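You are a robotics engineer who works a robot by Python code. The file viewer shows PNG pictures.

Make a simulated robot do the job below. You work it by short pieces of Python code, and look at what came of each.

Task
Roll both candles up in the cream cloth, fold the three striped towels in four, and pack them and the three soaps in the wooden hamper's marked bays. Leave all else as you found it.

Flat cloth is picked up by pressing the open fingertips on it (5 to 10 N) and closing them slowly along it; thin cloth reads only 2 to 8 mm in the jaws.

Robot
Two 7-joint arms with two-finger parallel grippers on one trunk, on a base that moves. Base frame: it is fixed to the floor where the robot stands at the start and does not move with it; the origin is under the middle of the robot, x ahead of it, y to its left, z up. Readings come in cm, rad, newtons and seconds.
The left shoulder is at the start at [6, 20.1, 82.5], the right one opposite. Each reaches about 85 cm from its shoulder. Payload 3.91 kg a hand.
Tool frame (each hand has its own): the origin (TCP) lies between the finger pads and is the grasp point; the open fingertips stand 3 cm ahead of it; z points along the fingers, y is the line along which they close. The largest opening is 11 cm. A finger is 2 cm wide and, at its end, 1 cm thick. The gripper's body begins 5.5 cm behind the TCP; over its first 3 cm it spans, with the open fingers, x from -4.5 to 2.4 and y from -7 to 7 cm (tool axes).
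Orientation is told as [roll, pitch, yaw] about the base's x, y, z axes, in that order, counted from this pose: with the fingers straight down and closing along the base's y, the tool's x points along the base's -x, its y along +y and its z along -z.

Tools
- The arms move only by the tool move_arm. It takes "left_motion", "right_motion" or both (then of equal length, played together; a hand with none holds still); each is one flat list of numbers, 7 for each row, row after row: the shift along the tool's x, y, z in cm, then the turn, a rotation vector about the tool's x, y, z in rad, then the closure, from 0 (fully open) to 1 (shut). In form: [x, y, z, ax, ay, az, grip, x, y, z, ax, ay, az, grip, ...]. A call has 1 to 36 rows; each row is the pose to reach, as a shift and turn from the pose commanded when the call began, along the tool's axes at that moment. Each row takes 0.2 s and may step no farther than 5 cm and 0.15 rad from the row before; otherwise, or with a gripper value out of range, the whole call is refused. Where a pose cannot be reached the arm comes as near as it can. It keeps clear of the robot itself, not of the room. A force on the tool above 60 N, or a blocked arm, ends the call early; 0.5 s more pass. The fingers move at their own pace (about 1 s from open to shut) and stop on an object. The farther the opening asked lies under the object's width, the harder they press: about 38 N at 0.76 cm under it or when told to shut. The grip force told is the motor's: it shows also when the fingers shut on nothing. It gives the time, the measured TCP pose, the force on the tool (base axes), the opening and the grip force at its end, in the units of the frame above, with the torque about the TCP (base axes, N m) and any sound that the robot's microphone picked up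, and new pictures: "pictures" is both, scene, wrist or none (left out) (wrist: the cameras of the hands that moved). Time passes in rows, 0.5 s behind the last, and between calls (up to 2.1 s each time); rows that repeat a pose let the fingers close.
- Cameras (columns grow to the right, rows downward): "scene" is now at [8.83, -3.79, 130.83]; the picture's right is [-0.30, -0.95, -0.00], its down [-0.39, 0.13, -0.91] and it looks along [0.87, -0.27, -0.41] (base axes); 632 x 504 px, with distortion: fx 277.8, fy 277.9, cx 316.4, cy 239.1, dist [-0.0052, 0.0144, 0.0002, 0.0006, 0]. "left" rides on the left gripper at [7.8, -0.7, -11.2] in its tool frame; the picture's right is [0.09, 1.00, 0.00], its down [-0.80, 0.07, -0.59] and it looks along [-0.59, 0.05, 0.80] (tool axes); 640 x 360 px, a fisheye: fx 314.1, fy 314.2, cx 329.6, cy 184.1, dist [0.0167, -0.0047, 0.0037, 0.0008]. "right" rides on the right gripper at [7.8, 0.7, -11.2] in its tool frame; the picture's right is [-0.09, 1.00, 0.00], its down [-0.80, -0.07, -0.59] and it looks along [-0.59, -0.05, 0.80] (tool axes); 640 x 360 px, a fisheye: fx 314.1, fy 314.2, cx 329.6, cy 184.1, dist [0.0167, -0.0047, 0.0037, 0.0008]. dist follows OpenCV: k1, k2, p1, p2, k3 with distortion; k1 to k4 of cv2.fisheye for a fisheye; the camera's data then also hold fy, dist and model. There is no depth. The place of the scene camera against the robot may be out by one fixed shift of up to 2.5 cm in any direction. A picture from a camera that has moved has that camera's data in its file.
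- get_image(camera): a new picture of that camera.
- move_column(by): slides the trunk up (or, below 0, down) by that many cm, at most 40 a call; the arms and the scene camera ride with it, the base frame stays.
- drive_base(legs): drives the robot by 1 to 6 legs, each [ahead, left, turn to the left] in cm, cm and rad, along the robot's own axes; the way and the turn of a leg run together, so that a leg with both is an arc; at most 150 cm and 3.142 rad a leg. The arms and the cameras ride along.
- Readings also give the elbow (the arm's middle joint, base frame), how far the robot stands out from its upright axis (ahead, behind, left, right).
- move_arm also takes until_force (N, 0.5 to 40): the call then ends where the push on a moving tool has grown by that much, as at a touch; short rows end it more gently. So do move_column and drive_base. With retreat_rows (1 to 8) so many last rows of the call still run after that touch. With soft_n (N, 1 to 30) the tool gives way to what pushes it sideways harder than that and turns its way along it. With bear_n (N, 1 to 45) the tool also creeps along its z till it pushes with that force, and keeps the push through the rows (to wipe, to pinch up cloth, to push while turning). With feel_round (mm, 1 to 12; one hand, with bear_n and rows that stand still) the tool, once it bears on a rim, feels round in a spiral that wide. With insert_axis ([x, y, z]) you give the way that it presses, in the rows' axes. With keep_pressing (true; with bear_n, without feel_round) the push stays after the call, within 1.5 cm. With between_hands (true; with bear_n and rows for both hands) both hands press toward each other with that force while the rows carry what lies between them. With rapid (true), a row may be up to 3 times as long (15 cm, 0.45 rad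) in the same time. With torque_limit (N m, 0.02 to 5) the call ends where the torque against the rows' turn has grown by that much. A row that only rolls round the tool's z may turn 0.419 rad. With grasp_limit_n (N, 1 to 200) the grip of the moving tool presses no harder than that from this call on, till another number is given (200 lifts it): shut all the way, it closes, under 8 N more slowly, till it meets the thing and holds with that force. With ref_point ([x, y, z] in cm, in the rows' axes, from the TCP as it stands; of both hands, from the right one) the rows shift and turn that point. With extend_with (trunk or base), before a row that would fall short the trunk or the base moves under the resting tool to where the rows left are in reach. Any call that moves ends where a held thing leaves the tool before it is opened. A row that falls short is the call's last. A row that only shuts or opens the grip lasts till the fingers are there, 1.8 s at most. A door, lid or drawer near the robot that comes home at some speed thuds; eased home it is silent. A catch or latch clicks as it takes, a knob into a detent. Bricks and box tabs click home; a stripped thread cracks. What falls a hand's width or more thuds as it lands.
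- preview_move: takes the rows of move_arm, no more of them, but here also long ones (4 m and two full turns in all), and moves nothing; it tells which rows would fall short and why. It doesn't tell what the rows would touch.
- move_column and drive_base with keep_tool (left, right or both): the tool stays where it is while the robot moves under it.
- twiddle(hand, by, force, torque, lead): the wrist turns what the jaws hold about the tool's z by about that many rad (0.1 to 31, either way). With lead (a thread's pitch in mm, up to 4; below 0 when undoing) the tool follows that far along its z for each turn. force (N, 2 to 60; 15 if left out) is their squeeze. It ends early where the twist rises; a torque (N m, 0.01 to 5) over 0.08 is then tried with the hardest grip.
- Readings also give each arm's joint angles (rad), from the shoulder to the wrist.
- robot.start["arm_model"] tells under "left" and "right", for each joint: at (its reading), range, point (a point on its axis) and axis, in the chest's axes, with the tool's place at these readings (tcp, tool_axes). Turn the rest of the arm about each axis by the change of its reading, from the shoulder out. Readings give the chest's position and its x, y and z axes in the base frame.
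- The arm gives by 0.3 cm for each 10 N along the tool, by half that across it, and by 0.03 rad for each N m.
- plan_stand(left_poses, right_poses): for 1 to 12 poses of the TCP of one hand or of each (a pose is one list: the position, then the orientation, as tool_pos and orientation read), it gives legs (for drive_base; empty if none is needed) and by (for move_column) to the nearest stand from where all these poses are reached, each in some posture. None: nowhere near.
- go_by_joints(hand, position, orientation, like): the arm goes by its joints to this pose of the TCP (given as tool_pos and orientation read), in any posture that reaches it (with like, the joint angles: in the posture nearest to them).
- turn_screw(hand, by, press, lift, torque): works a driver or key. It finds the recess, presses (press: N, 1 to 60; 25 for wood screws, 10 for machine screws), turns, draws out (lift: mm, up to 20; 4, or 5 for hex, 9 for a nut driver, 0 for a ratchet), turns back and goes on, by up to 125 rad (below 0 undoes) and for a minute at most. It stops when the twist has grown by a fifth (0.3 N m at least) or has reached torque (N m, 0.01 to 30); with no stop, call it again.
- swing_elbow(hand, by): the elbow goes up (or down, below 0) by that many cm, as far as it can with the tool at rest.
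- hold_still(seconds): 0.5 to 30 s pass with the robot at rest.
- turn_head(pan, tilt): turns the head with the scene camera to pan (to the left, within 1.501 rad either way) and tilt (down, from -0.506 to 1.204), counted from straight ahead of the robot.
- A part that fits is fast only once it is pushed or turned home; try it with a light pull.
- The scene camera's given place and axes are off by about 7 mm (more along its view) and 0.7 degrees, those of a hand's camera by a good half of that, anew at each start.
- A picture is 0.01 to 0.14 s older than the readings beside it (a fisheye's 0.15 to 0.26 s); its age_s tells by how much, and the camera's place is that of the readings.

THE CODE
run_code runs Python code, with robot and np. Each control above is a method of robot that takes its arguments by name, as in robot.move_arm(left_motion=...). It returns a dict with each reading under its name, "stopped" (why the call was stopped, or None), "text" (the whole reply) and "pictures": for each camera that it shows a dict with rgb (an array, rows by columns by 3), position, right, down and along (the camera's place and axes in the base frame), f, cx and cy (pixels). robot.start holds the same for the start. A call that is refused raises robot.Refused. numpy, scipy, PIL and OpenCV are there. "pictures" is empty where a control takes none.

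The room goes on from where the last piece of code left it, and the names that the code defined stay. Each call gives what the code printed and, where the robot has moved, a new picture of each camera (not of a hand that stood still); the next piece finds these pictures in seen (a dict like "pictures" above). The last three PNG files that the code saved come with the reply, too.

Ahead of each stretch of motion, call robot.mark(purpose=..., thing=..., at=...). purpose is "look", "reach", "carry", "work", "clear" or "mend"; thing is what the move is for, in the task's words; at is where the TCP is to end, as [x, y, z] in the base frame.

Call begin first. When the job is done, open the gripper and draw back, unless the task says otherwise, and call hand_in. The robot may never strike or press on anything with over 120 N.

Request:
begin()

```text
The code runs in /workdir/runs/start0.
time: 0.0
left_tool_pos: [37.66, 2.18, 88.78]
left_orientation: [0.0, 0.0, 0.002]
left_wrist_force: [0.0, 0.0, 0.0]
left_torque: [0.0, 0.0, 0.0]
left_gripper_width: 10.99
left_finger_force: 0.0
left_joint angles: [-0.684, 0.372, 0.005, 1.609, -0.274, 1.395, 0.771]
left_elbow: [15.5, 23.7, 114.8]
right_tool_pos: [32.38, -38.76, 94.4]
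right_orientation: [0.0, -0.002, 0.0]
right_wrist_force: [0.0, 0.0, 0.0]
right_torque: [0.0, 0.0, 0.0]
right_gripper_width: 10.99
right_finger_force: 0.1
right_joint angles: [0.244, -0.12, 0.009, 1.585, -0.339, 1.588, -0.258]
right_elbow: [2.1, -30.7, 114.4]
trunk travel left (down, up): [-26.9, 32.1]
robot x, y, heading: [0.1, 0.18, 0.004]
stands out: [43.0, 29.0, 30.0, 46.0]
chest position: [0.09, -0.06, 82.48]
chest axes: [[1.0, 0.0, -0.0011], [0.0, 1.0, 0.0007], [0.0011, -0.0007, 1.0]]
head pan, tilt: [-0.307, 0.426]
at 0 s; pictures: scene, right, left
```

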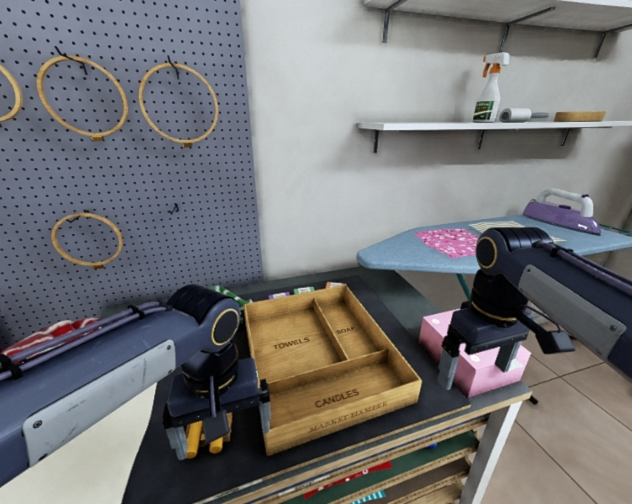

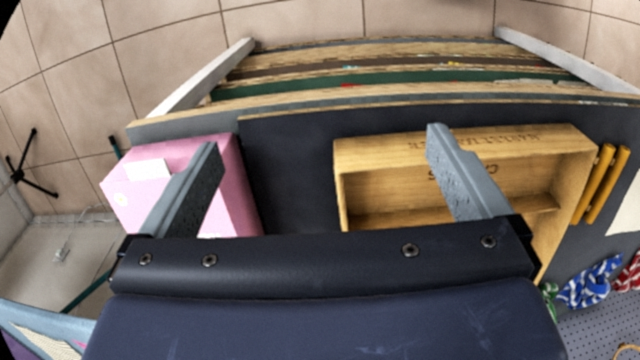

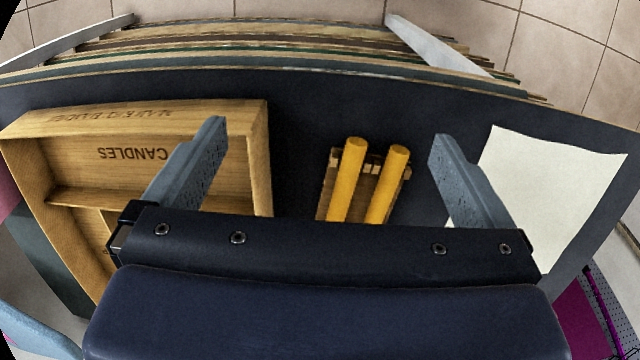

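```python
import os, json
print(os.getcwd(), os.listdir('.'))
s = robot.start
for k,v in s.items():
    if k=='pictures':
        for c,p in v.items():
            print(c, {kk:(vv if kk!='rgb' else vv.shape) for kk,vv in p.items()})
    elif k!='text':
        print(k, v)
print([m for m in dir(robot) if not m.startswith('_')])
```

```text
/workdir/runs/start0 ['now.json', '.link', '.new', '.mark', '.shown', 'printed.txt', 'pics']
stopped None
time 0.0
left_tool_pos [37.66, 2.18, 88.78]
left_orientation [0.0, 0.0, 0.002]
left_wrist_force [0.0, 0.0, 0.0]
left_torque [0.0, 0.0, 0.0]
left_gripper_width 10.99
left_finger_force 0.0
left_joint angles [-0.684, 0.372, 0.005, 1.609, -0.274, 1.395, 0.771]
left_elbow [15.5, 23.7, 114.8]
right_tool_pos [32.38, -38.76, 94.4]
right_orientation [0.0, -0.002, 0.0]
right_wrist_force [0.0, 0.0, 0.0]
right_torque [0.0, 0.0, 0.0]
right_gripper_width 10.99
right_finger_force 0.1
right_joint angles [0.244, -0.12, 0.009, 1.585, -0.339, 1.588, -0.258]
right_elbow [2.1, -30.7, 114.4]
trunk travel left (down, up) [-26.9, 32.1]
robot x, y, heading [0.1, 0.18, 0.004]
stands out [43.0, 29.0, 30.0, 46.0]
chest position [0.09, -0.06, 82.48]
chest axes [[1.0, 0.0, -0.0011], [0.0, 1.0, 0.0007], [0.0011, -0.0007, 1.0]]
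head pan, tilt [-0.307, 0.426]
scene {'position': array([  8.83,  -3.79, 130.83]), 'right': array([-3.018e-01, -9.534e-01, -3.000e-04]), 'down': array([-0.3944,  0.1252, -0.9104]), 'along': array([ 0.8679, -0.2746, -0.4138]), 'f': 277.8, 'cx': 316.4, 'cy': 239.1, 'fy': 277.9, 'dist': array([-0.0052,  0.0144,  0.0002,  0.0006,  0.    ]), 'model': 'radial', 'age_s': 0.033, 'rgb': (504, 632, 3)}
right {'position': array([ 24.59, -38.02, 105.5 ]), 'right': array([ 8.720e-02,  9.962e-01, -6.000e-04]), 'down': array([ 0.7986, -0.0696,  0.5977]), 'along': array([ 0.5955, -0.0526, -0.8017]), 'f': 314.1, 'cx': 329.6, 'cy': 184.1, 'fy': 314.2, 'dist': array([ 0.0167, -0.0047,  0.0037,  0.0008]), 'model': 'fisheye', 'age_s': 0.228, 'rgb': (360, 640, 3)}
left {'position': array([ 29.77,   1.53, 100.04]), 'right': array([-0.0889,  0.996 , -0.0016]), 'down': array([0.7994, 0.0723, 0.5965]), 'along': array([ 0.5943,  0.0517, -0.8026]), 'f': 314.1, 'cx': 329.6, 'cy': 184.1, 'fy': 314.2, 'dist': array([ 0.0167, -0.0047,  0.0037,  0.0008]), 'model': 'fisheye', 'age_s': 0.241, 'rgb': (360, 640, 3)}
arm_model {'left': {'at': [-0.68469, 0.37123, 0.00559, 1.60884, -0.27349, 1.39522, 0.77091], 'range': [[-2.25147, 2.25147], [-1.46608, 2.05949], [-2.56563, 2.56563], [0.03491, 2.6529], [-2.86234, 2.86234], [-2.00713, 2.00713], [-3.00197, 3.00197]], 'point': [[5.92, 14.67, -15.1], [5.91, 20.2, 0.01], [8.75, 21.26, 9.69], [15.37, 23.74, 32.27], [22.43, 16.9, 30.55], [37.44, 2.35, 26.9], [37.45, 2.33, 19.9]], 'axis': [[-0.0011, 0.3436, 0.9391], [0.6327, 0.7275, -0.2654], [-0.2799, -0.1048, -0.9543], [0.6368, 0.7236, -0.2662], [-0.7073, 0.6857, 0.172], [0.696, 0.718, -0.0001], [-0.0018, 0.002, 1.0]], 'slides': [False, False, False, False, False, False, False], 'tcp': [37.47, 2.31, 6.4], 'tool_axes':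 [[-1.0, -0.0011, -0.0018], [-0.0011, 1.0, -0.002], [0.0018, -0.002, -1.0]]}, 'right': {'at': [0.24452, -0.12008, 0.00855, 1.58458, -0.33912, 1.5886, -0.25848], 'range': [[-2.25147, 2.25147], [-1.46608, 2.05949], [-2.56563, 2.56563], [0.03491, 2.6529], [-2.86234, 2.86234], [-2.00713, 2.00713], [-3.00197, 3.00197]], 'point': [[5.92, -14.57, -15.08], [5.91, -20.08, 0.04], [4.72, -23.25, 9.6], [1.94, -30.64, 31.91], [11.59, -33.19, 32.12], [32.11, -38.59, 32.57], [32.13, -38.6, 25.57]], 'axis': [[0.0011, 0.3422, -0.9396], [0.2417, 0.9117, 0.3323], [-0.1173, -0.3125, 0.9427], [0.2335, 0.9139, 0.332], [0.9668, -0.2547, 0.0213], [0.2548, 0.967, -0.0006], [0.0033, -0.0015, -1.0]], 'slides': [False, False, False, False, False, False, False], 'tcp': [32.17, -38.62, 12.07], 'tool_axes': [[-1.0, -0.0008, -0.0033], [-0.0008, 1.0, -0.0015], [0.0033, -0.0015, -1.0]]}}
['Refused', 'start']
at 0 s; pictures: none, as the robot has not moved
```

```python
import cv2
from PIL import Image
from scipy.spatial.transform import Rotation as Rot
def save(p, name, scale=1, crop=None, gamma=1.0):
    im = p['rgb'] if isinstance(p, dict) else p
    if crop: 
        x0,y0,x1,y1=crop; im=im[y0:y1,x0:x1]
    if gamma!=1.0:
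        im=(255*(im/255.0)**gamma).astype(np.uint8)
    if scale!=1: im=cv2.resize(im,None,fx=scale,fy=scale,interpolation=cv2.INTER_CUBIC)
    Image.fromarray(im).save(name)
def ray(p,u,v):
    K=np.array([[p['f'],0,p['cx']],[0,p.get('fy',p['f']),p['cy']],[0,0,1.]])
    pt=np.array([[[u,v]]],float)
    if p['model']=='fisheye':
        x=(u-p['cx'])/p['f']; y=(v-p['cy'])/p['fy']; td=np.hypot(x,y); th=td; k=p['dist']
        for i in range(20):
            th=td/(1+k[0]*th**2+k[1]*th**4+k[2]*th**6+k[3]*th**8)
        d=np.array([np.sin(th)*x/max(td,1e-9),np.sin(th)*y/max(td,1e-9),np.cos(th)])
    else:
        n=cv2.undistortPoints(pt,K,np.array(p['dist'],float))[0,0]; d=np.array([n[0],n[1],1.])
    w=d[0]*np.array(p['right'])+d[1]*np.array(p['down'])+d[2]*np.array(p['along'])
    return w/np.linalg.norm(w)
def onz(p,u,v,z):
    d=ray(p,u,v); o=np.array(p['position']); return o+d*(z-o[2])/d[2]
def proj(p,P):
    P=np.atleast_2d(np.array(P,float))-np.array(p['position'])
    c=np.stack([P@np.array(p['right']),P@np.array(p['down']),P@np.array(p['along'])],1)
    if p['model']=='fisheye':
        r=np.hypot(c[:,0],c[:,1]); th=np.arctan2(r,c[:,2]); k=p['dist']
        td=th*(1+k[0]*th**2+k[1]*th**4+k[2]*th**6+k[3]*th**8)
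        x=td*c[:,0]/np.maximum(r,1e-9); y=td*c[:,1]/np.maximum(r,1e-9)
    else:
        zz=np.where(c[:,2]>1e-3,c[:,2],1e-3)
        x0=c[:,0]/zz; y0=c[:,1]/zz; k1,k2,p1,p2,k3=p['dist']; r2=x0*x0+y0*y0
        f=1+k1*r2+k2*r2*r2+k3*r2**3
        x=x0*f+2*p1*x0*y0+p2*(r2+2*x0*x0); y=y0*f+p1*(r2+2*y0*y0)+2*p2*x0*y0
    return np.stack([p['f']*x+p['cx'],p['fy']*y+p['cy']],1)
def tri(obs):
    A=np.zeros((3,3));b=np.zeros(3)
    for p,u,v in obs:
        d=ray(p,u,v);M=np.eye(3)-np.outer(d,d);A+=M;b+=M@np.array(p['position'])
    X=np.linalg.solve(A,b)
    return X,[round(float(np.linalg.norm(np.cross(X-np.array(p['position']),ray(p,u,v)))),2) for p,u,v in obs]
S0=robot.start['pictures']
robot.mark(purpose="look",thing="cream cloth and towels",at=[37.66,2.18,88.78])
r=robot.turn_head(pan=0.45,tilt=0.75)
S1=r['pictures']['scene']
print(r['text'])
save(S1,'a.png',2)
save(S0['scene'],'b.png',3,(150,250,550,504))
```

```text
time: 1.5
left_tool_pos: [37.67, 2.2, 88.76]
left_orientation: [0.0, 0.002, 0.002]
left_wrist_force: [0.0, -0.1, 0.0]
left_torque: [0.0, -0.01, 0.0]
left_gripper_width: 10.99
left_finger_force: 0.1
left_joint angles: [-0.684, 0.372, 0.005, 1.609, -0.274, 1.396, 0.77]
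left_elbow: [15.5, 23.6, 114.7]
right_tool_pos: [32.4, -38.79, 94.42]
right_orientation: [0.0, 0.0, 0.0]
right_wrist_force: [0.0, 0.0, 0.1]
right_torque: [0.0, 0.0, 0.0]
right_gripper_width: 10.99
right_finger_force: 0.1
right_joint angles: [0.244, -0.119, 0.007, 1.583, -0.339, 1.59, -0.26]
right_elbow: [2.1, -30.7, 114.4]
trunk travel left (down, up): [-26.9, 32.1]
robot x, y, heading: [0.1, 0.18, 0.004]
stands out: [43.0, 29.0, 30.0, 46.0]
chest position: [0.09, -0.06, 82.48]
chest axes: [[1.0, 0.0, -0.0011], [0.0, 1.0, 0.0007], [0.0011, -0.0007, 1.0]]
head pan, tilt: [0.449, 0.752]
at 2 s; pictures: scene, a.png, b.png
```

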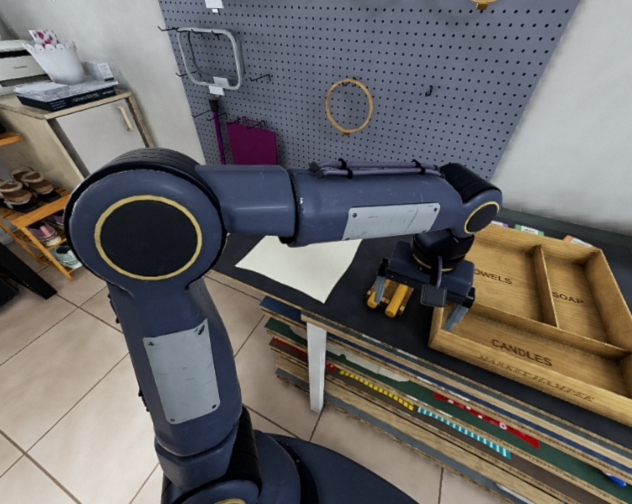

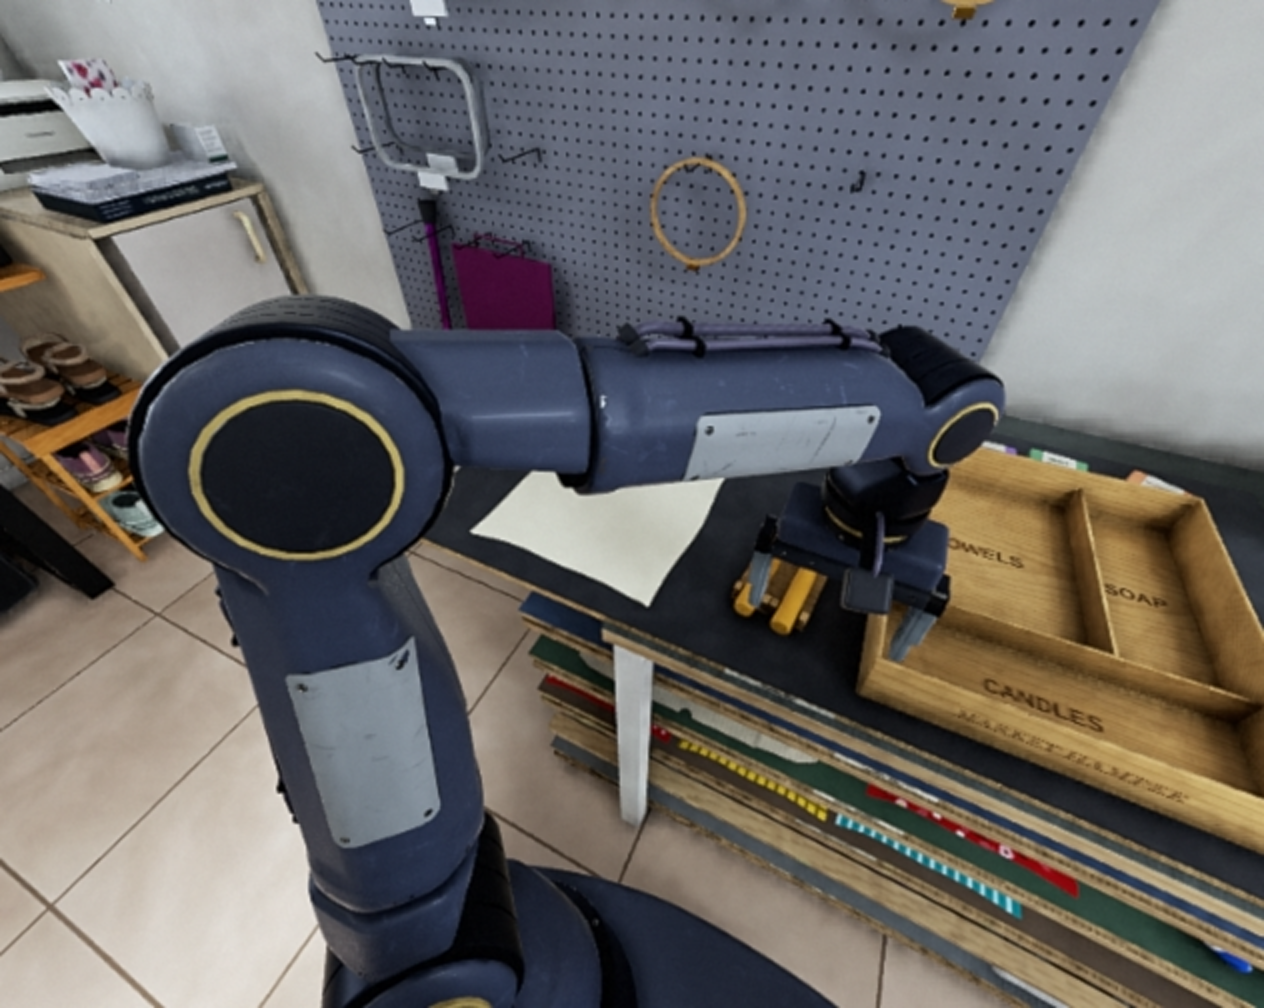

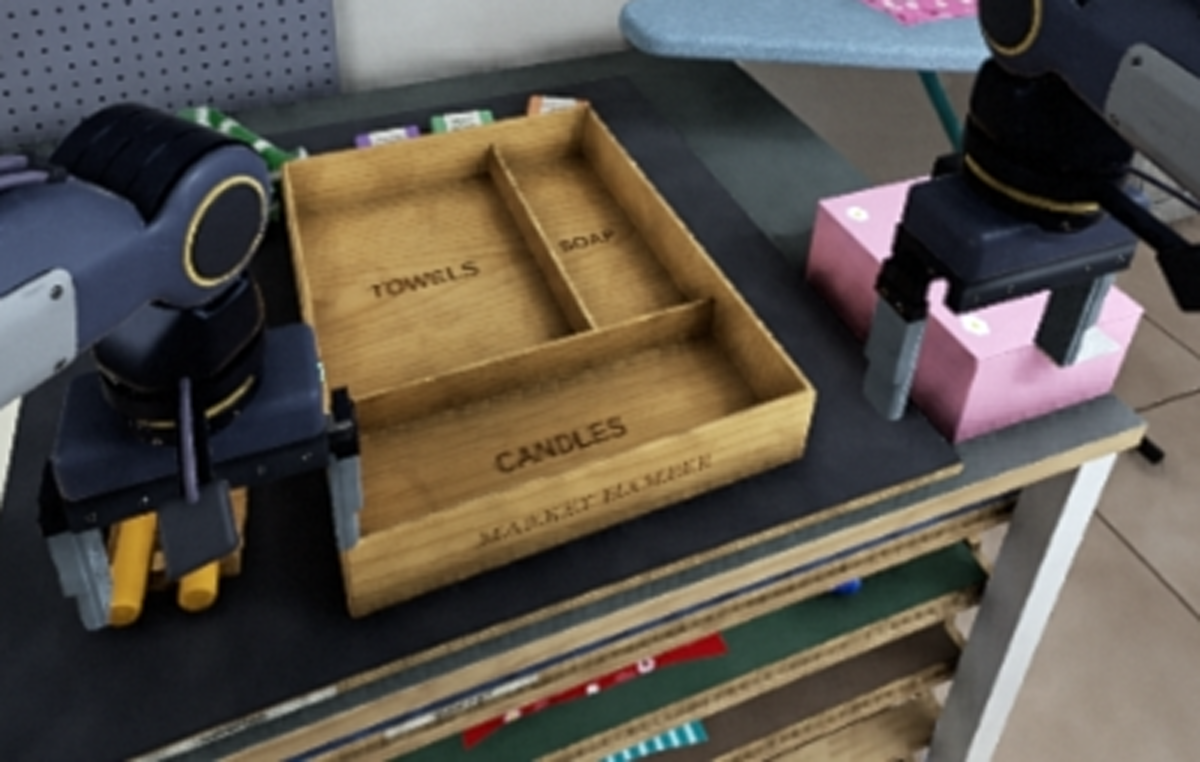

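```python
save(S0['right'],'a.png',2.5,gamma=0.8)
save(S0['left'],'b.png',2.5,gamma=0.8)
save(S0['scene'],'c.png',3,(0,250,400,504),gamma=0.8)
```

```text
at 2 s; pictures: a.png, b.png, c.png
```

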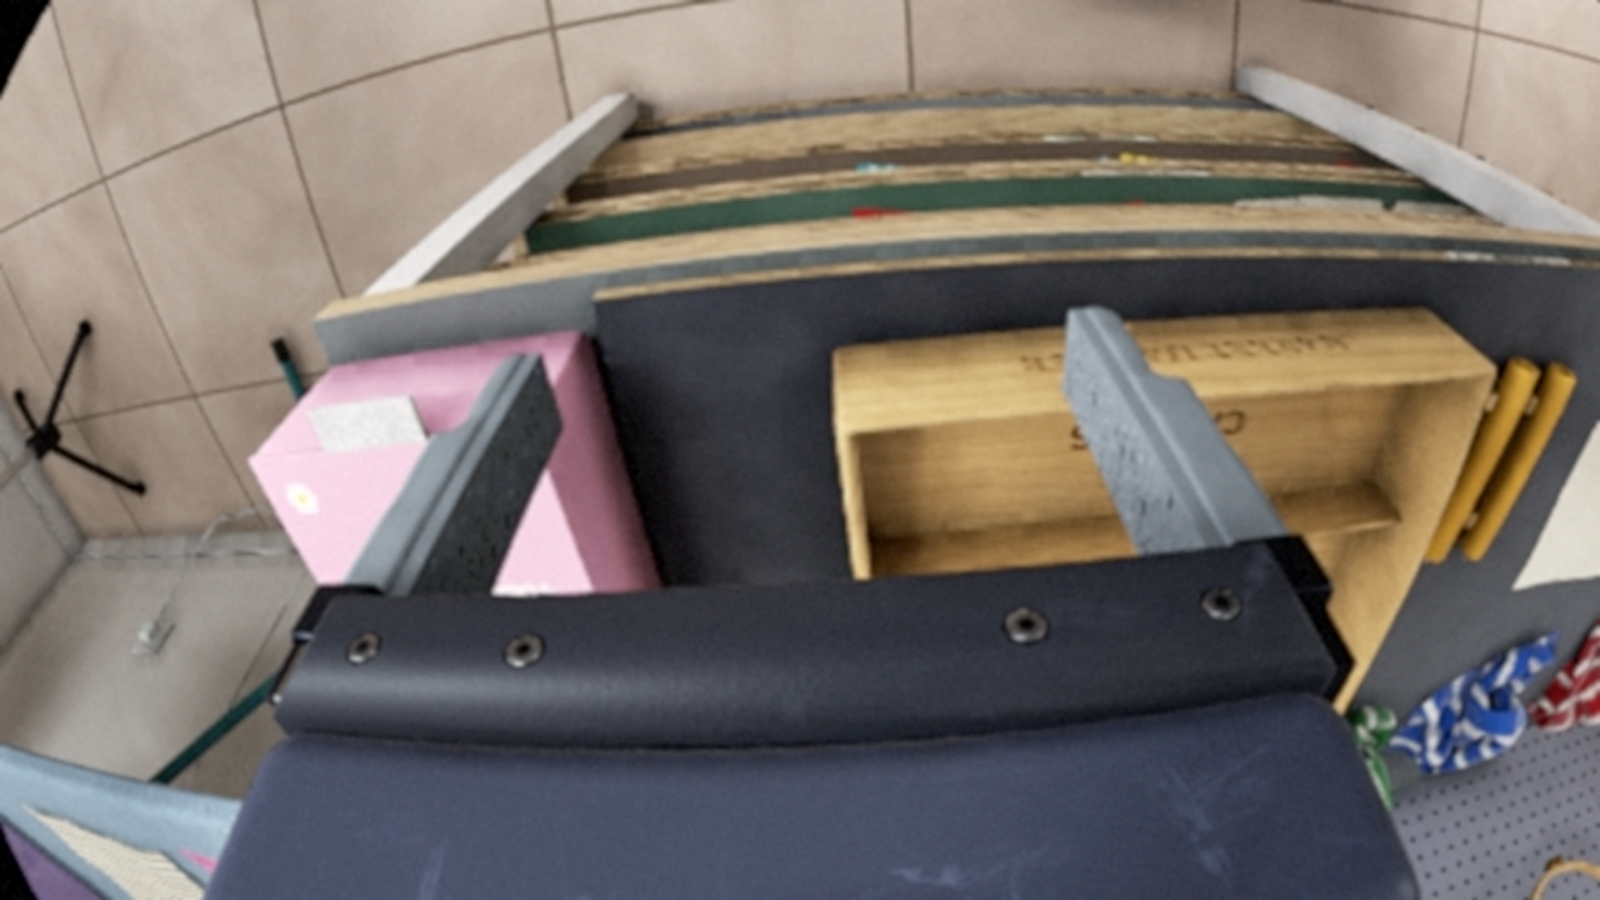

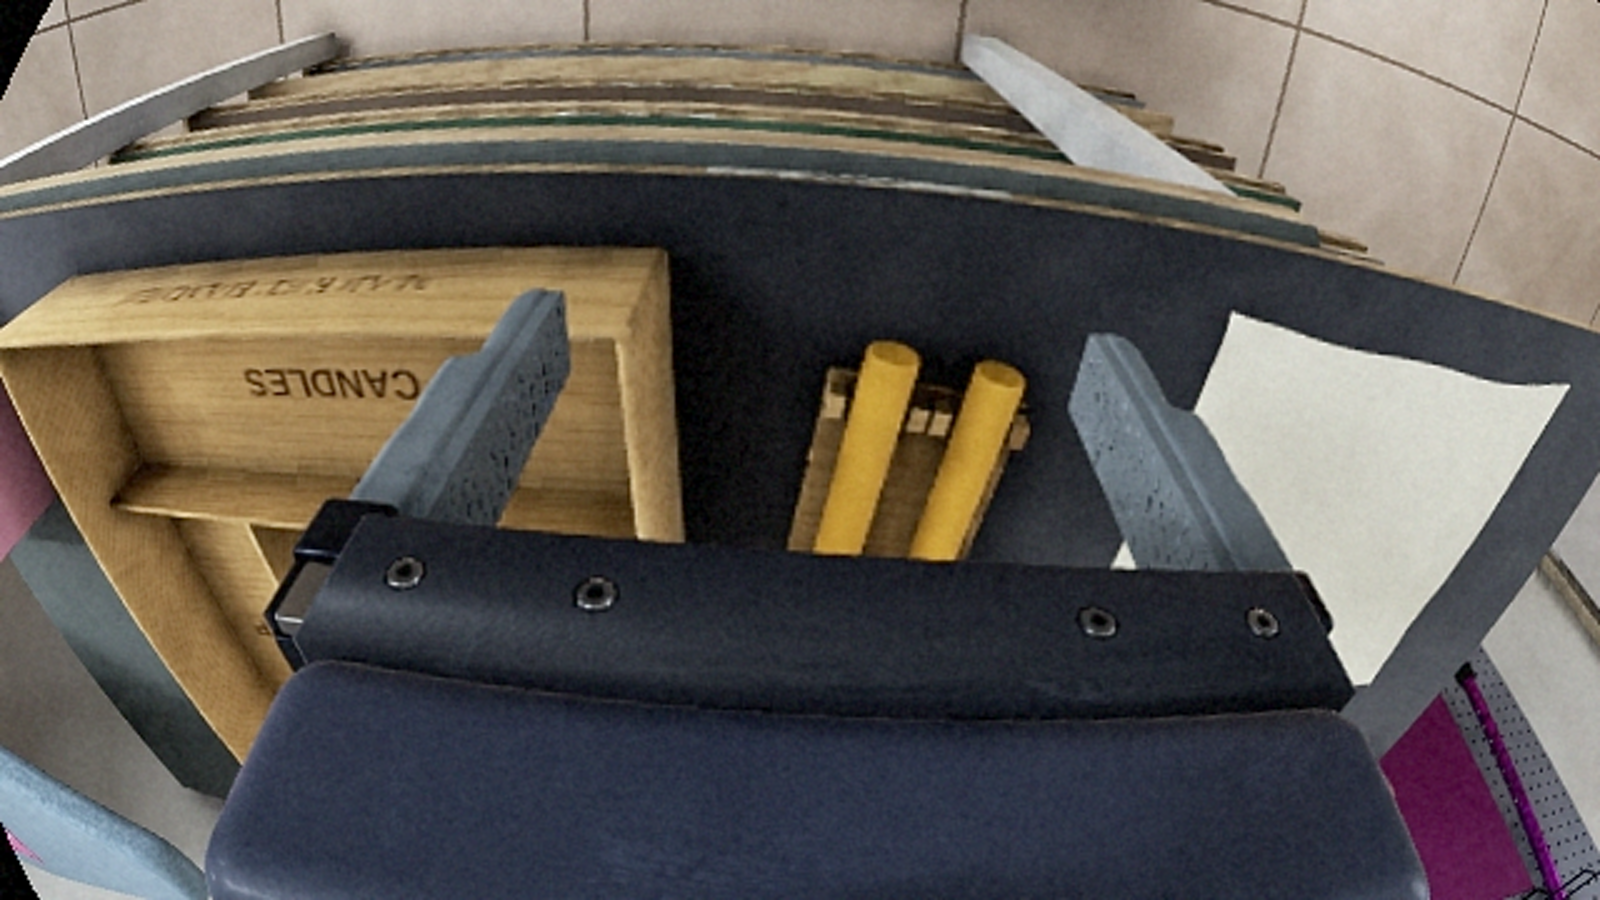

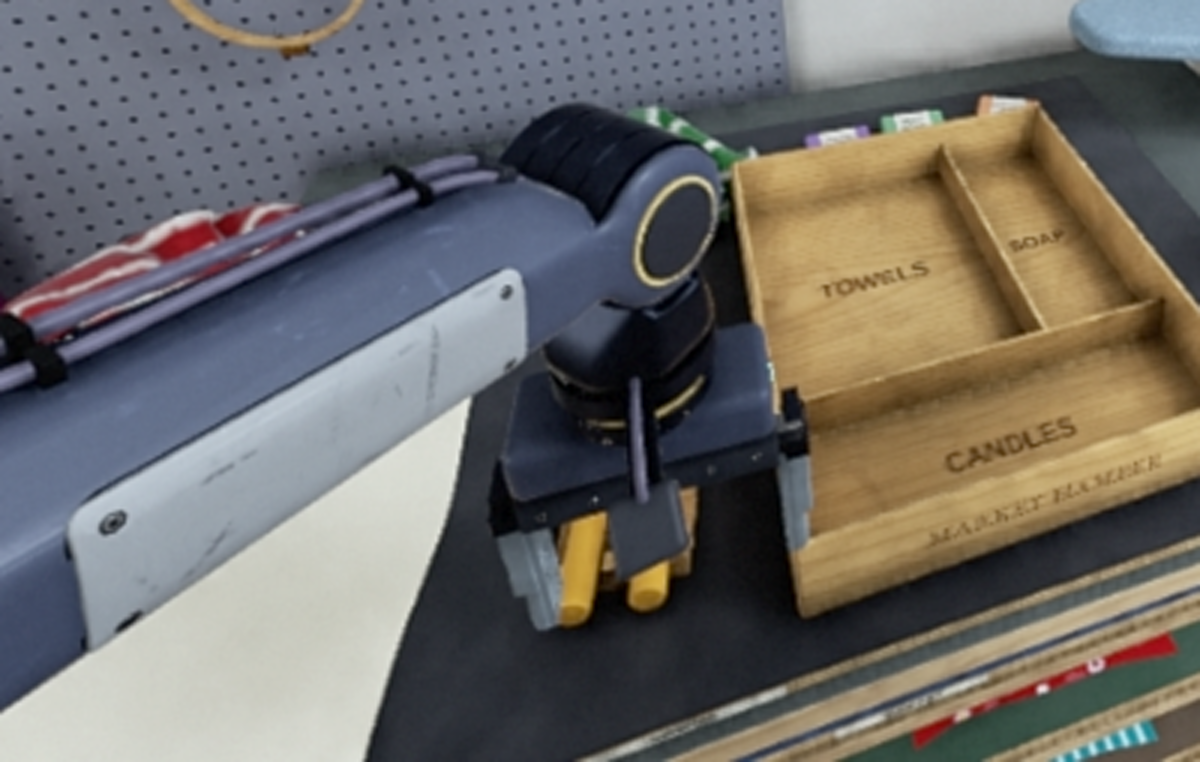

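```python
np.set_printoptions(precision=2,suppress=True,linewidth=160)
sc,L,R=S0['scene'],S0['left'],S0['right']
def T(n,*o): print(n,*tri(o))
T('hamper front left bottom',(sc,150+352/3,250+615/3),(L,667/2.5,251/2.5),(R,1425/2.5,309/2.5),(S1,859/2,692/2))
T('hamper front right bottom',(sc,150+803/3,250+455/3),(L,73/2.5,277/2.5),(R,835/2.5,350/2.5))
T('hamper front right top',(sc,150+815/3,250+392/3),(R,838/2.5,428/2.5))
T('hamper front left top',(L,628/2.5,328/2.5),(R,1495/2.5,368/2.5),(S1,878/2,655/2))
T('cloth near right',(L,1234/2.5,312/2.5),(S1,648/2,605/2))
T('cloth near left',(L,1570/2.5,385/2.5),(S1,471/2,531/2))
T('mat corner',(sc,150+961/3,250+463/3),(R,595/2.5,299/2.5))
T('candle R near end',(L,892/2.5,353/2.5),(R,1523/2.5,366/2.5),(S1,782/2,626/2),(sc,648/3,250+597/3))
T('candle L near end',(L,1000/2.5,373/2.5),(R,1562/2.5,372/2.5),(S1,744/2,607/2),(sc,576/3,250+612/3))
```

```text
hamper front left bottom [41.89 -4.34 70.74] [0.05, 0.6, 0.48, 0.65]
hamper front right bottom [ 42.99 -39.05  70.52] [0.46, 0.2, 0.62]
hamper front right top [ 43.37 -39.07  77.05] [0.54, 0.54]
hamper front left top [41.97 -4.35 77.63] [0.56, 0.31, 0.46]
cloth near right [40.25 18.86 73.58] [0.23, 0.23]
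cloth near left [40.77 44.27 72.96] [0.07, 0.07]
mat corner [ 40.21 -51.81  67.89] [0.45, 0.45]
candle R near end [45.01  4.92 72.36] [0.71, 0.51, 0.58, 0.01]
candle L near end [45.41  9.36 72.56] [0.83, 0.55, 0.44, 0.22]
at 2 s; pictures: none, as the robot has not moved
```

```python
import time
R0=np.diag([-1.,1.,-1.])
def RM(rpy): return Rot.from_euler('xyz',rpy).as_matrix()@R0
def RPY(Rm): return Rot.from_matrix(Rm@R0.T).as_euler('xyz')
ST=dict(r)
GR={'left':0.0,'right':0.0}
def upd(r):
    ST.update({k:v for k,v in r.items() if k not in('pictures',)}); return r
def pose(h): return np.array(ST[h+'_tool_pos'],float), RM(ST[h+'_orientation'])
def brief(r,hands=('left','right')):
    for h in hands:
        print(h,'pos',r[h+'_tool_pos'],'ori',r[h+'_orientation'],'F',r[h+'_wrist_force'],'w',r[h+'_gripper_width'],'gf',r[h+'_finger_force'],'elb',r[h+'_elbow'])
    print('t',r['time'],'stopped',r['stopped'])
    ex=[l for l in r['text'].split('\n') if not any(l.startswith(k) for k in ('left_','right_','time','trunk travel','robot x','stands out','chest ','head pan'))]
    if ex: print(ex)
from scipy.spatial.transform import Slerp
def gw(w): return float(np.clip(1-w/11.0,0,1))
def plan(paths, step=4.0, astep=0.12, start=None):
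    """paths: hand -> list of (pos, R or None, grip or None[, nrows]); equal number of waypoints"""
    hands=list(paths); cur={h:((start[h] if start and h in start else pose(h))+(GR[h],)) for h in hands}
    out={h:[] for h in hands}; n=len(paths[hands[0]])
    for i in range(n):
        tg={};N=1
        for h in hands:
            w=paths[h][i]; p0,Ra,g0=cur[h]
            p1=p0 if w[0] is None else np.array(w[0],float)
            Rb=Ra if len(w)<2 or w[1] is None else (RM(w[1]) if np.ndim(w[1])==1 else np.array(w[1]))
            g1=g0 if len(w)<3 or w[2] is None else w[2]
            tg[h]=(p1,Rb,g1)
            N=max(N,int(np.ceil(np.linalg.norm(p1-p0)/step-1e-6)),int(np.ceil(Rot.from_matrix(Ra.T@Rb).magnitude()/astep-1e-6)),w[3] if len(w)>3 else 1)
        for h in hands:
            p0,Ra,g0=cur[h];p1,Rb,g1=tg[h]; rv=Rot.from_matrix(Ra.T@Rb).as_rotvec()
            for k in range(1,N+1):
                t=k/N; out[h].append((p0+(p1-p0)*t,Ra@Rot.from_rotvec(rv*t).as_matrix(),g0+(g1-g0)*t))
            cur[h]=tg[h]
    return out
def torows(h,seq,st=None):
    p0,Ra=st if st is not None else pose(h); rows=[]
    for p,Rb,g in seq:
        rows+=list(Ra.T@(p-p0))+list(Rot.from_matrix(Ra.T@Rb).as_rotvec())+[float(np.clip(g,0,1))]
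    return [float(x) for x in rows]
def play(out,pictures='none',quiet=False,start=None,**kw):
    hands=list(out); n=len(out[hands[0]]); i=0
    nch=int(np.ceil(n/36)); ch=int(np.ceil(n/nch))
    while i<n:
        j=min(n,i+ch)
        a={h+'_motion':torows(h,out[h][i:j],(out[h][i-1][:2] if i>0 else (start[h] if start and h in start else None))) for h in hands}
        r=upd(robot.move_arm(pictures=(pictures if j==n else 'none'),**a,**kw))
        for h in hands: GR[h]=out[h][j-1][2]
        if r['stopped']: break
        i=j
    if not quiet: brief(r,hands)
    return r
def go(left=None,right=None,step=4.0,astep=0.12,start=None,**kw):
    paths={}
    if left is not None: paths['left']=left
    if right is not None: paths['right']=right
    return play(plan(paths,step,astep,start),start=start,**kw)
def prev(left=None,right=None):
    paths={}
    if left is not None: paths['left']=left
    if right is not None: paths['right']=right
    out=plan(paths,12,0.4)
    r=robot.preview_move(**{h+'_motion':torows(h,out[h]) for h in out})
    print(r['text'] if isinstance(r,dict) else r); return r
def ortho(p,z,x0,x1,y0,y1,s=10,grid=5,gamma=1.0):
    xs=x1-(np.arange(int((x1-x0)*s))+.5)/s; ys=y1-(np.arange(int((y1-y0)*s))+.5)/s
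    X,Y=np.meshgrid(xs,ys,indexing='ij'); P=np.stack([X.ravel(),Y.ravel(),np.full(X.size,z)],1)
    uv=proj(p,P).astype(np.float32).reshape(X.shape+(2,))
    im=cv2.remap(p['rgb'],uv[...,0],uv[...,1],cv2.INTER_CUBIC)
    if gamma!=1: im=(255*(im/255.0)**gamma).astype(np.uint8)
    if grid:
        ov=im.copy()
        for x in np.arange(np.ceil(x0/grid)*grid,x1,grid):
            v=int((x1-x)*s); cv2.line(ov,(0,v),(im.shape[1],v),(0,255,255),1)
        for y in np.arange(np.ceil(y0/grid)*grid,y1,grid):
            u=int((y1-y)*s); cv2.line(ov,(u,0),(u,im.shape[0]),(0,255,255),1)
        im=cv2.addWeighted(ov,0.3,im,0.7,0)
        for x in np.arange(np.ceil(x0/grid)*grid,x1,grid):
            cv2.putText(im,'%g'%x,(2,int((x1-x)*s)+4),0,0.45,(255,255,0),1,cv2.LINE_AA)
        for y in np.arange(np.ceil(y0/grid)*grid,y1,grid):
            cv2.putText(im,'%g'%y,(int((y1-y)*s)-9,12),0,0.45,(255,255,0),1,cv2.LINE_AA)
    return im
save(ortho(S1,70.7,20,110,-50,80,9),'a.png')
save(ortho(sc,70.7,20,120,-70,60,9),'b.png')
save(ortho(R,70.7,20,120,-70,60,9),'c.png')
prev(left=[([32,42,94],[0,0,0])])
```

```text
every row is in reach
at 2 s; pictures: scene, a.png, b.png, c.png
```

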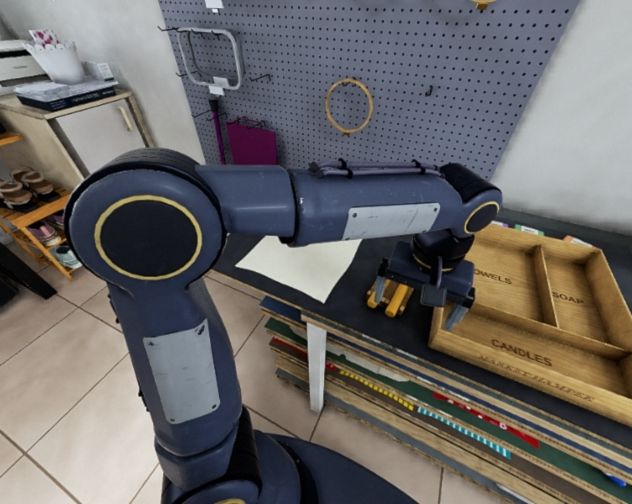

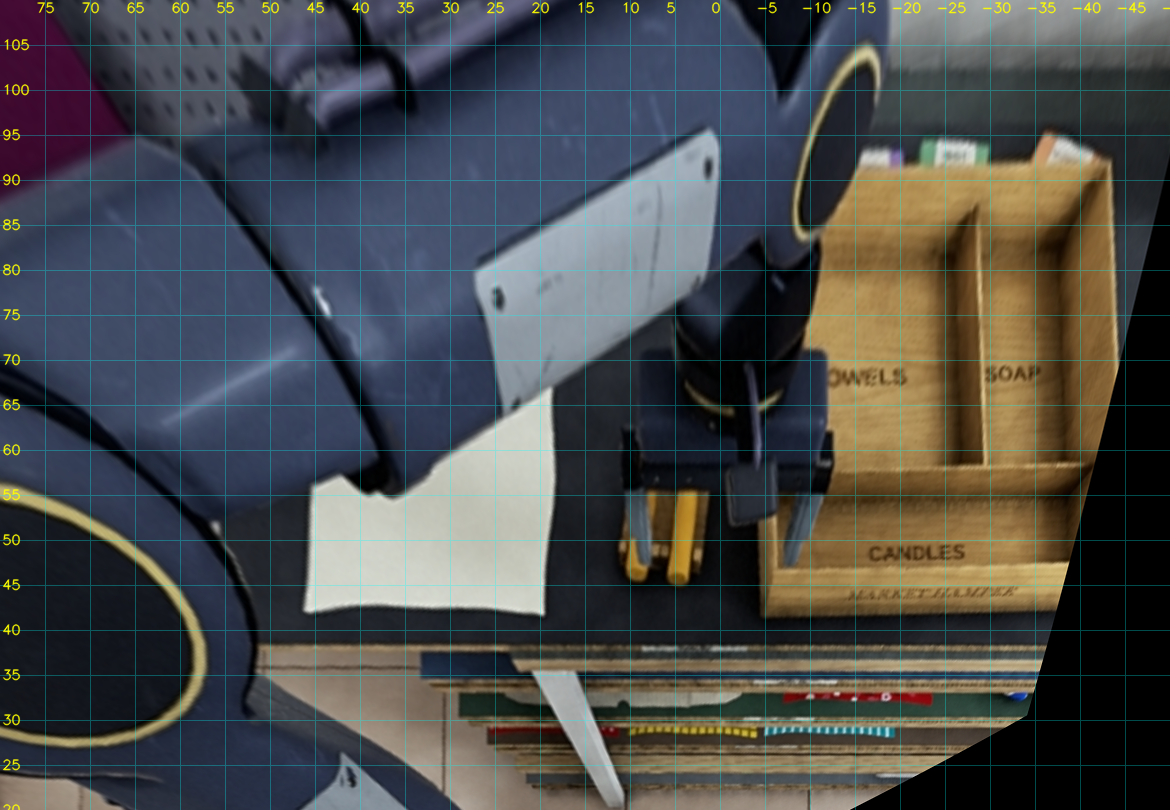

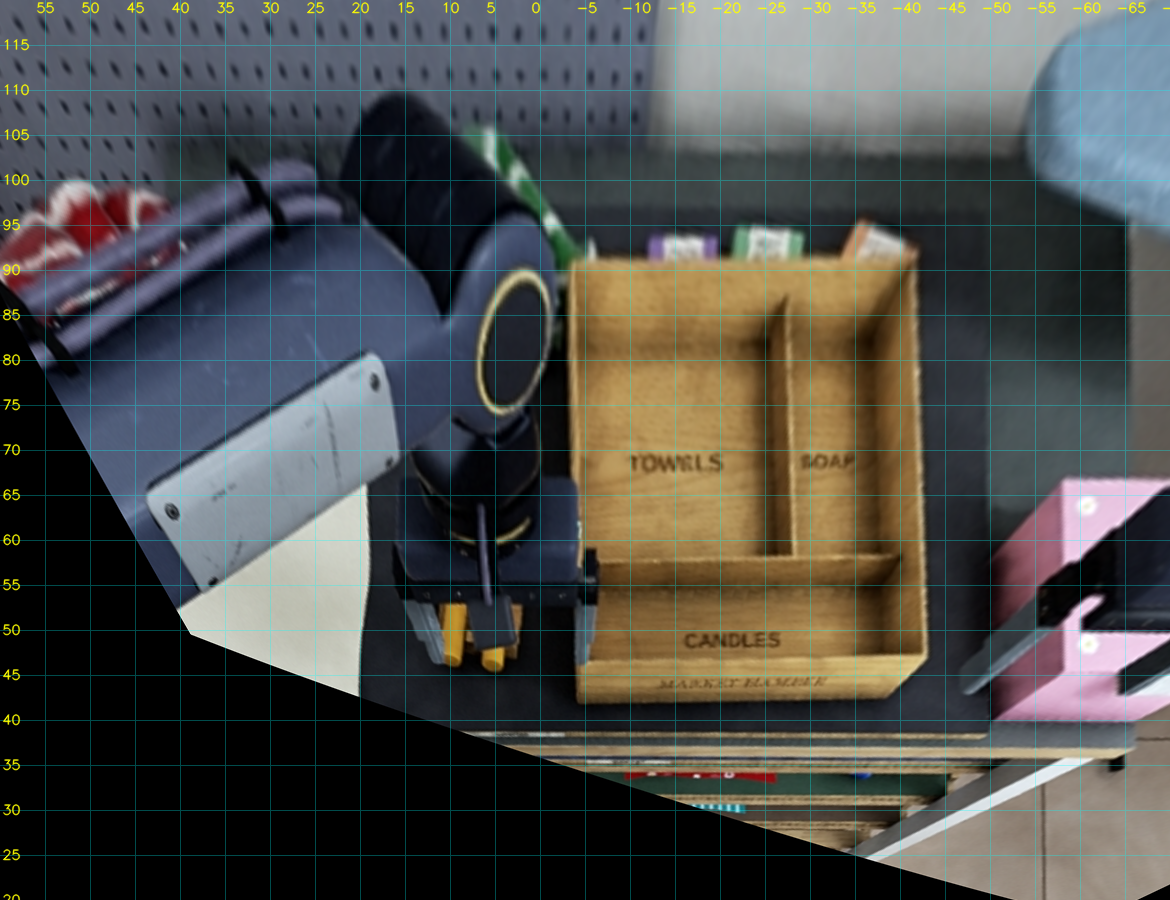

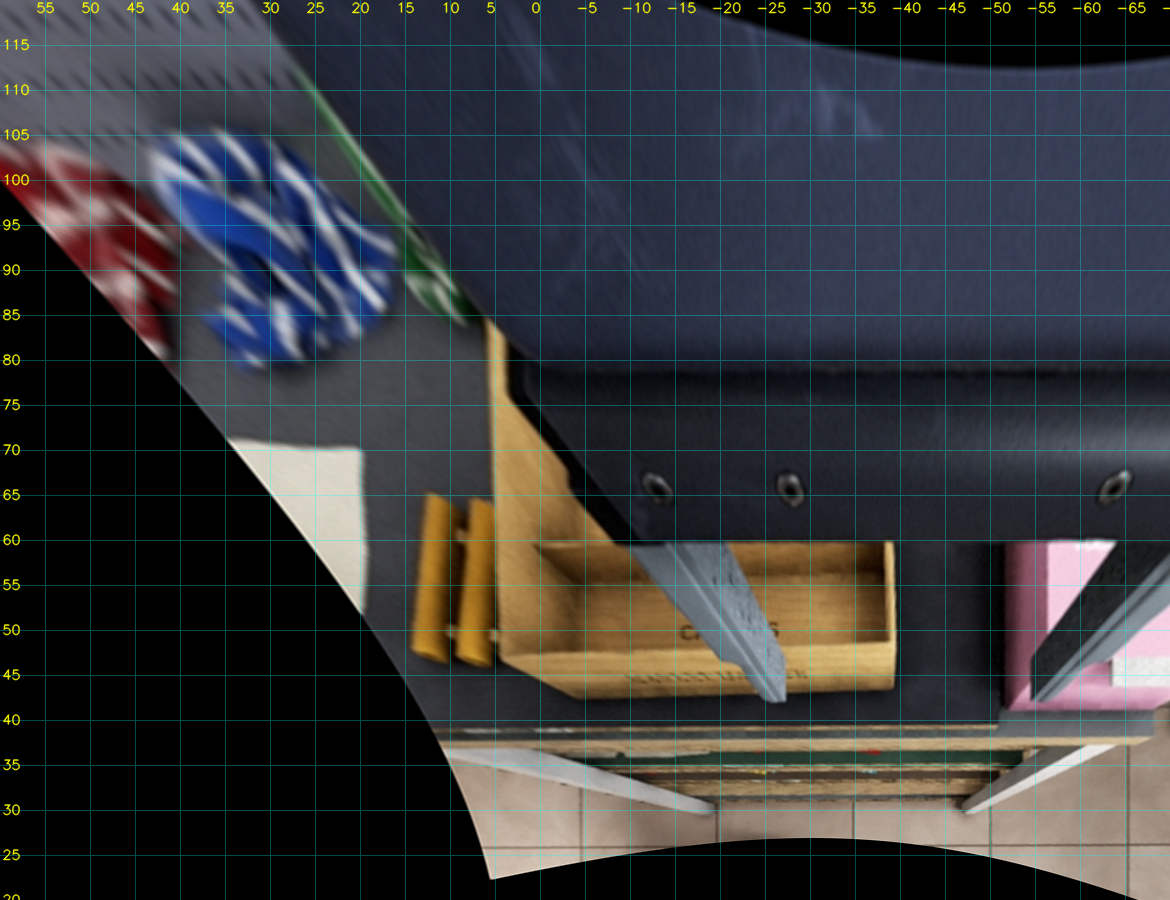

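```python
robot.mark(purpose="reach",thing="cream cloth and candles",at=[32,64,104])
r=upd(robot.move_column(by=13))
r=go(left=[([32,42,104],[0,0,0])])
r=upd(robot.drive_base(legs=[[0,22,0]]))
print(r['text'])
r=upd(robot.turn_head(pan=0.0,tilt=0.85))
S2=r['pictures']['scene']
save(S2,'a.png',2)
save(ortho(S2,70.7,25,115,-50,80,9),'b.png')
```

```text
left pos [31.97, 42.06, 104.08] ori [0.0, 0.0, 0.0] F [0.0, -0.5, 0.1] w 10.99 gf 0.1 elb [2.4, 32.2, 126.8]
t 6.8 stopped None
["left joints allow a turn about the tool's z of: [3.142, -3.316]"]
time: 8.8
left_tool_pos: [31.89, 64.14, 104.08]
left_orientation: [0.0, 0.0, 0.003]
left_wrist_force: [-0.1, -0.3, -0.1]
left_torque: [0.05, 0.0, 0.0]
left_gripper_width: 10.99
left_finger_force: 0.0
left_joint angles: [-0.155, -0.11, -0.483, 1.625, -0.382, 1.501, -0.321]
left_elbow: [2.3, 54.2, 126.8]
right_tool_pos: [32.41, -16.62, 107.48]
right_orientation: [0.0, 0.0, 0.004]
right_wrist_force: [-0.1, 0.1, 0.0]
right_torque: [0.0, -0.01, 0.0]
right_gripper_width: 10.99
right_finger_force: 0.0
right_joint angles: [0.241, -0.12, 0.005, 1.581, -0.339, 1.592, -0.258]
right_elbow: [2.1, -8.7, 127.3]
trunk travel left (down, up): [-39.9, 19.1]
robot x, y, heading: [-0.07, 22.09, 0.0]
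stands out: [37.0, 29.0, 49.0, 46.0]
chest position: [0.07, 22.03, 95.43]
chest axes: [[1.0, 0.0019, -0.0008], [-0.0019, 1.0, -0.0003], [0.0008, 0.0003, 1.0]]
head pan, tilt: [0.449, 0.752]
at 10 s; pictures: scene, right, left, a.png, b.png
```

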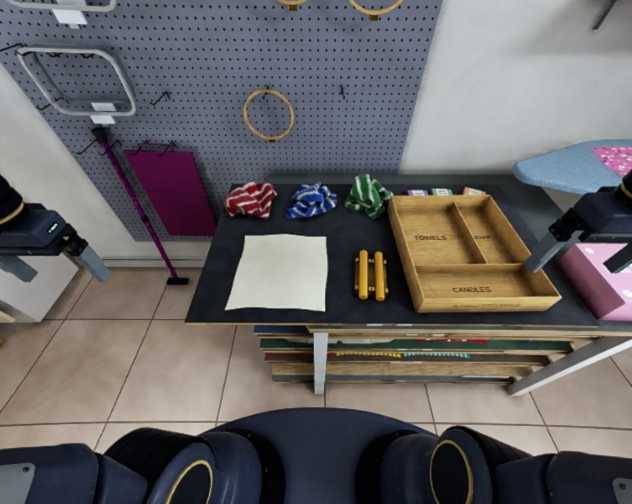

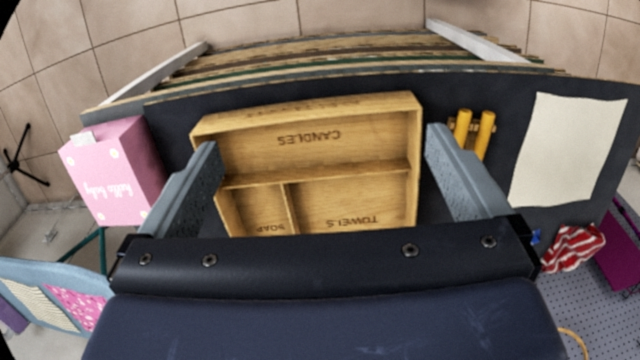

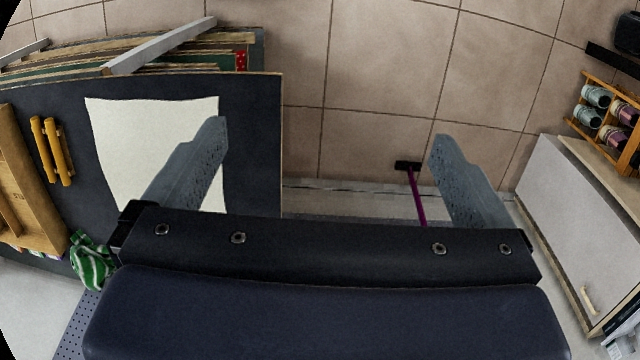

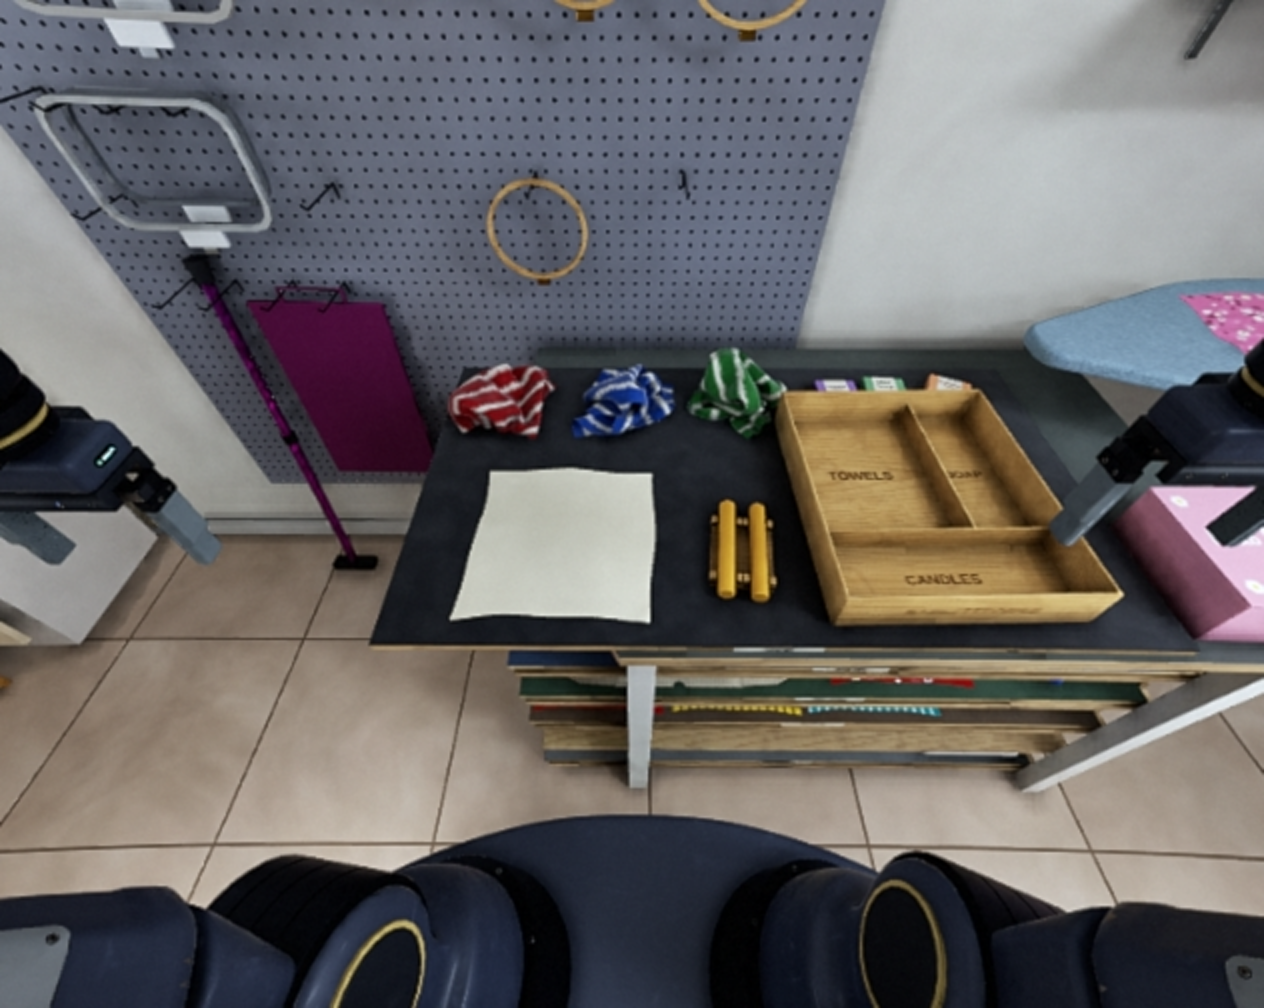

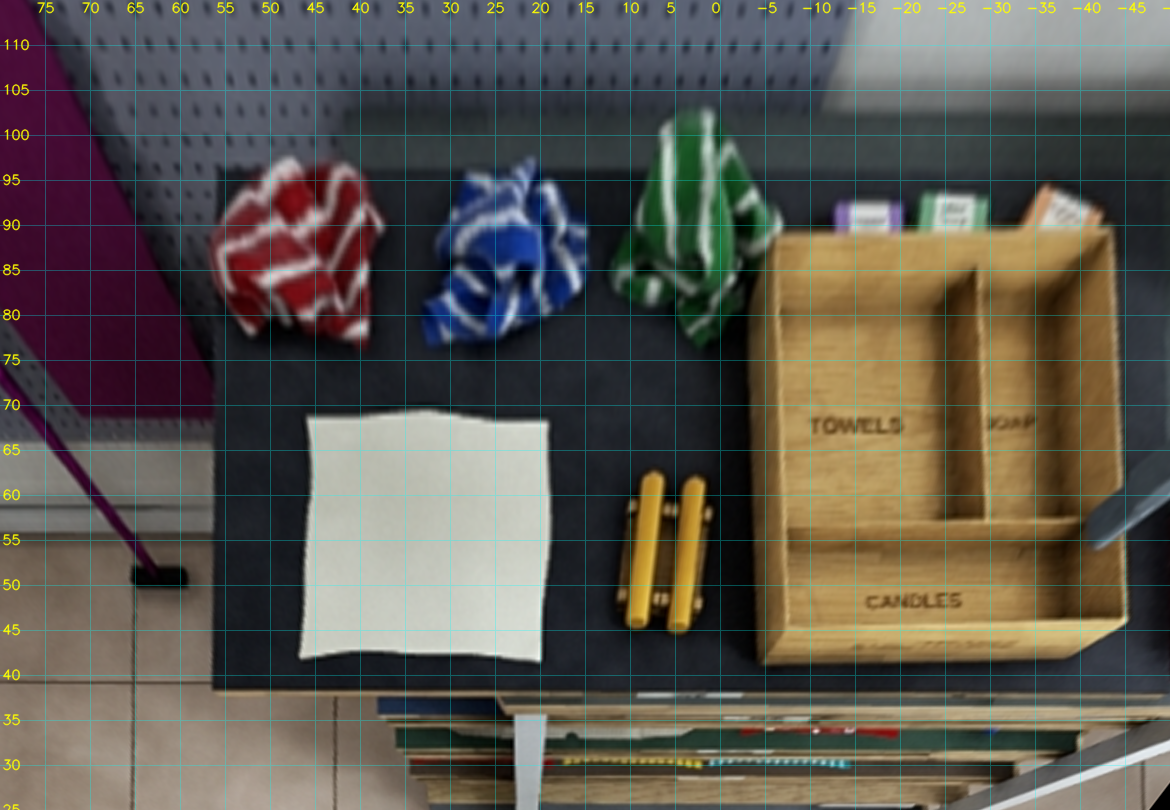

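```python
L2,R2=seen['left'],seen['right']
save(S2,'a.png',8,(215,165,405,230),gamma=0.8)
save(S2,'b.png',7,(340,175,570,320),gamma=0.8)
save(np.vstack([cv2.resize(R2['rgb'][80:300,400:640],None,fx=4,fy=4,interpolation=cv2.INTER_CUBIC)]),'c.png',1,gamma=0.8)
```

```text
at 10 s; pictures: a.png, b.png, c.png
```

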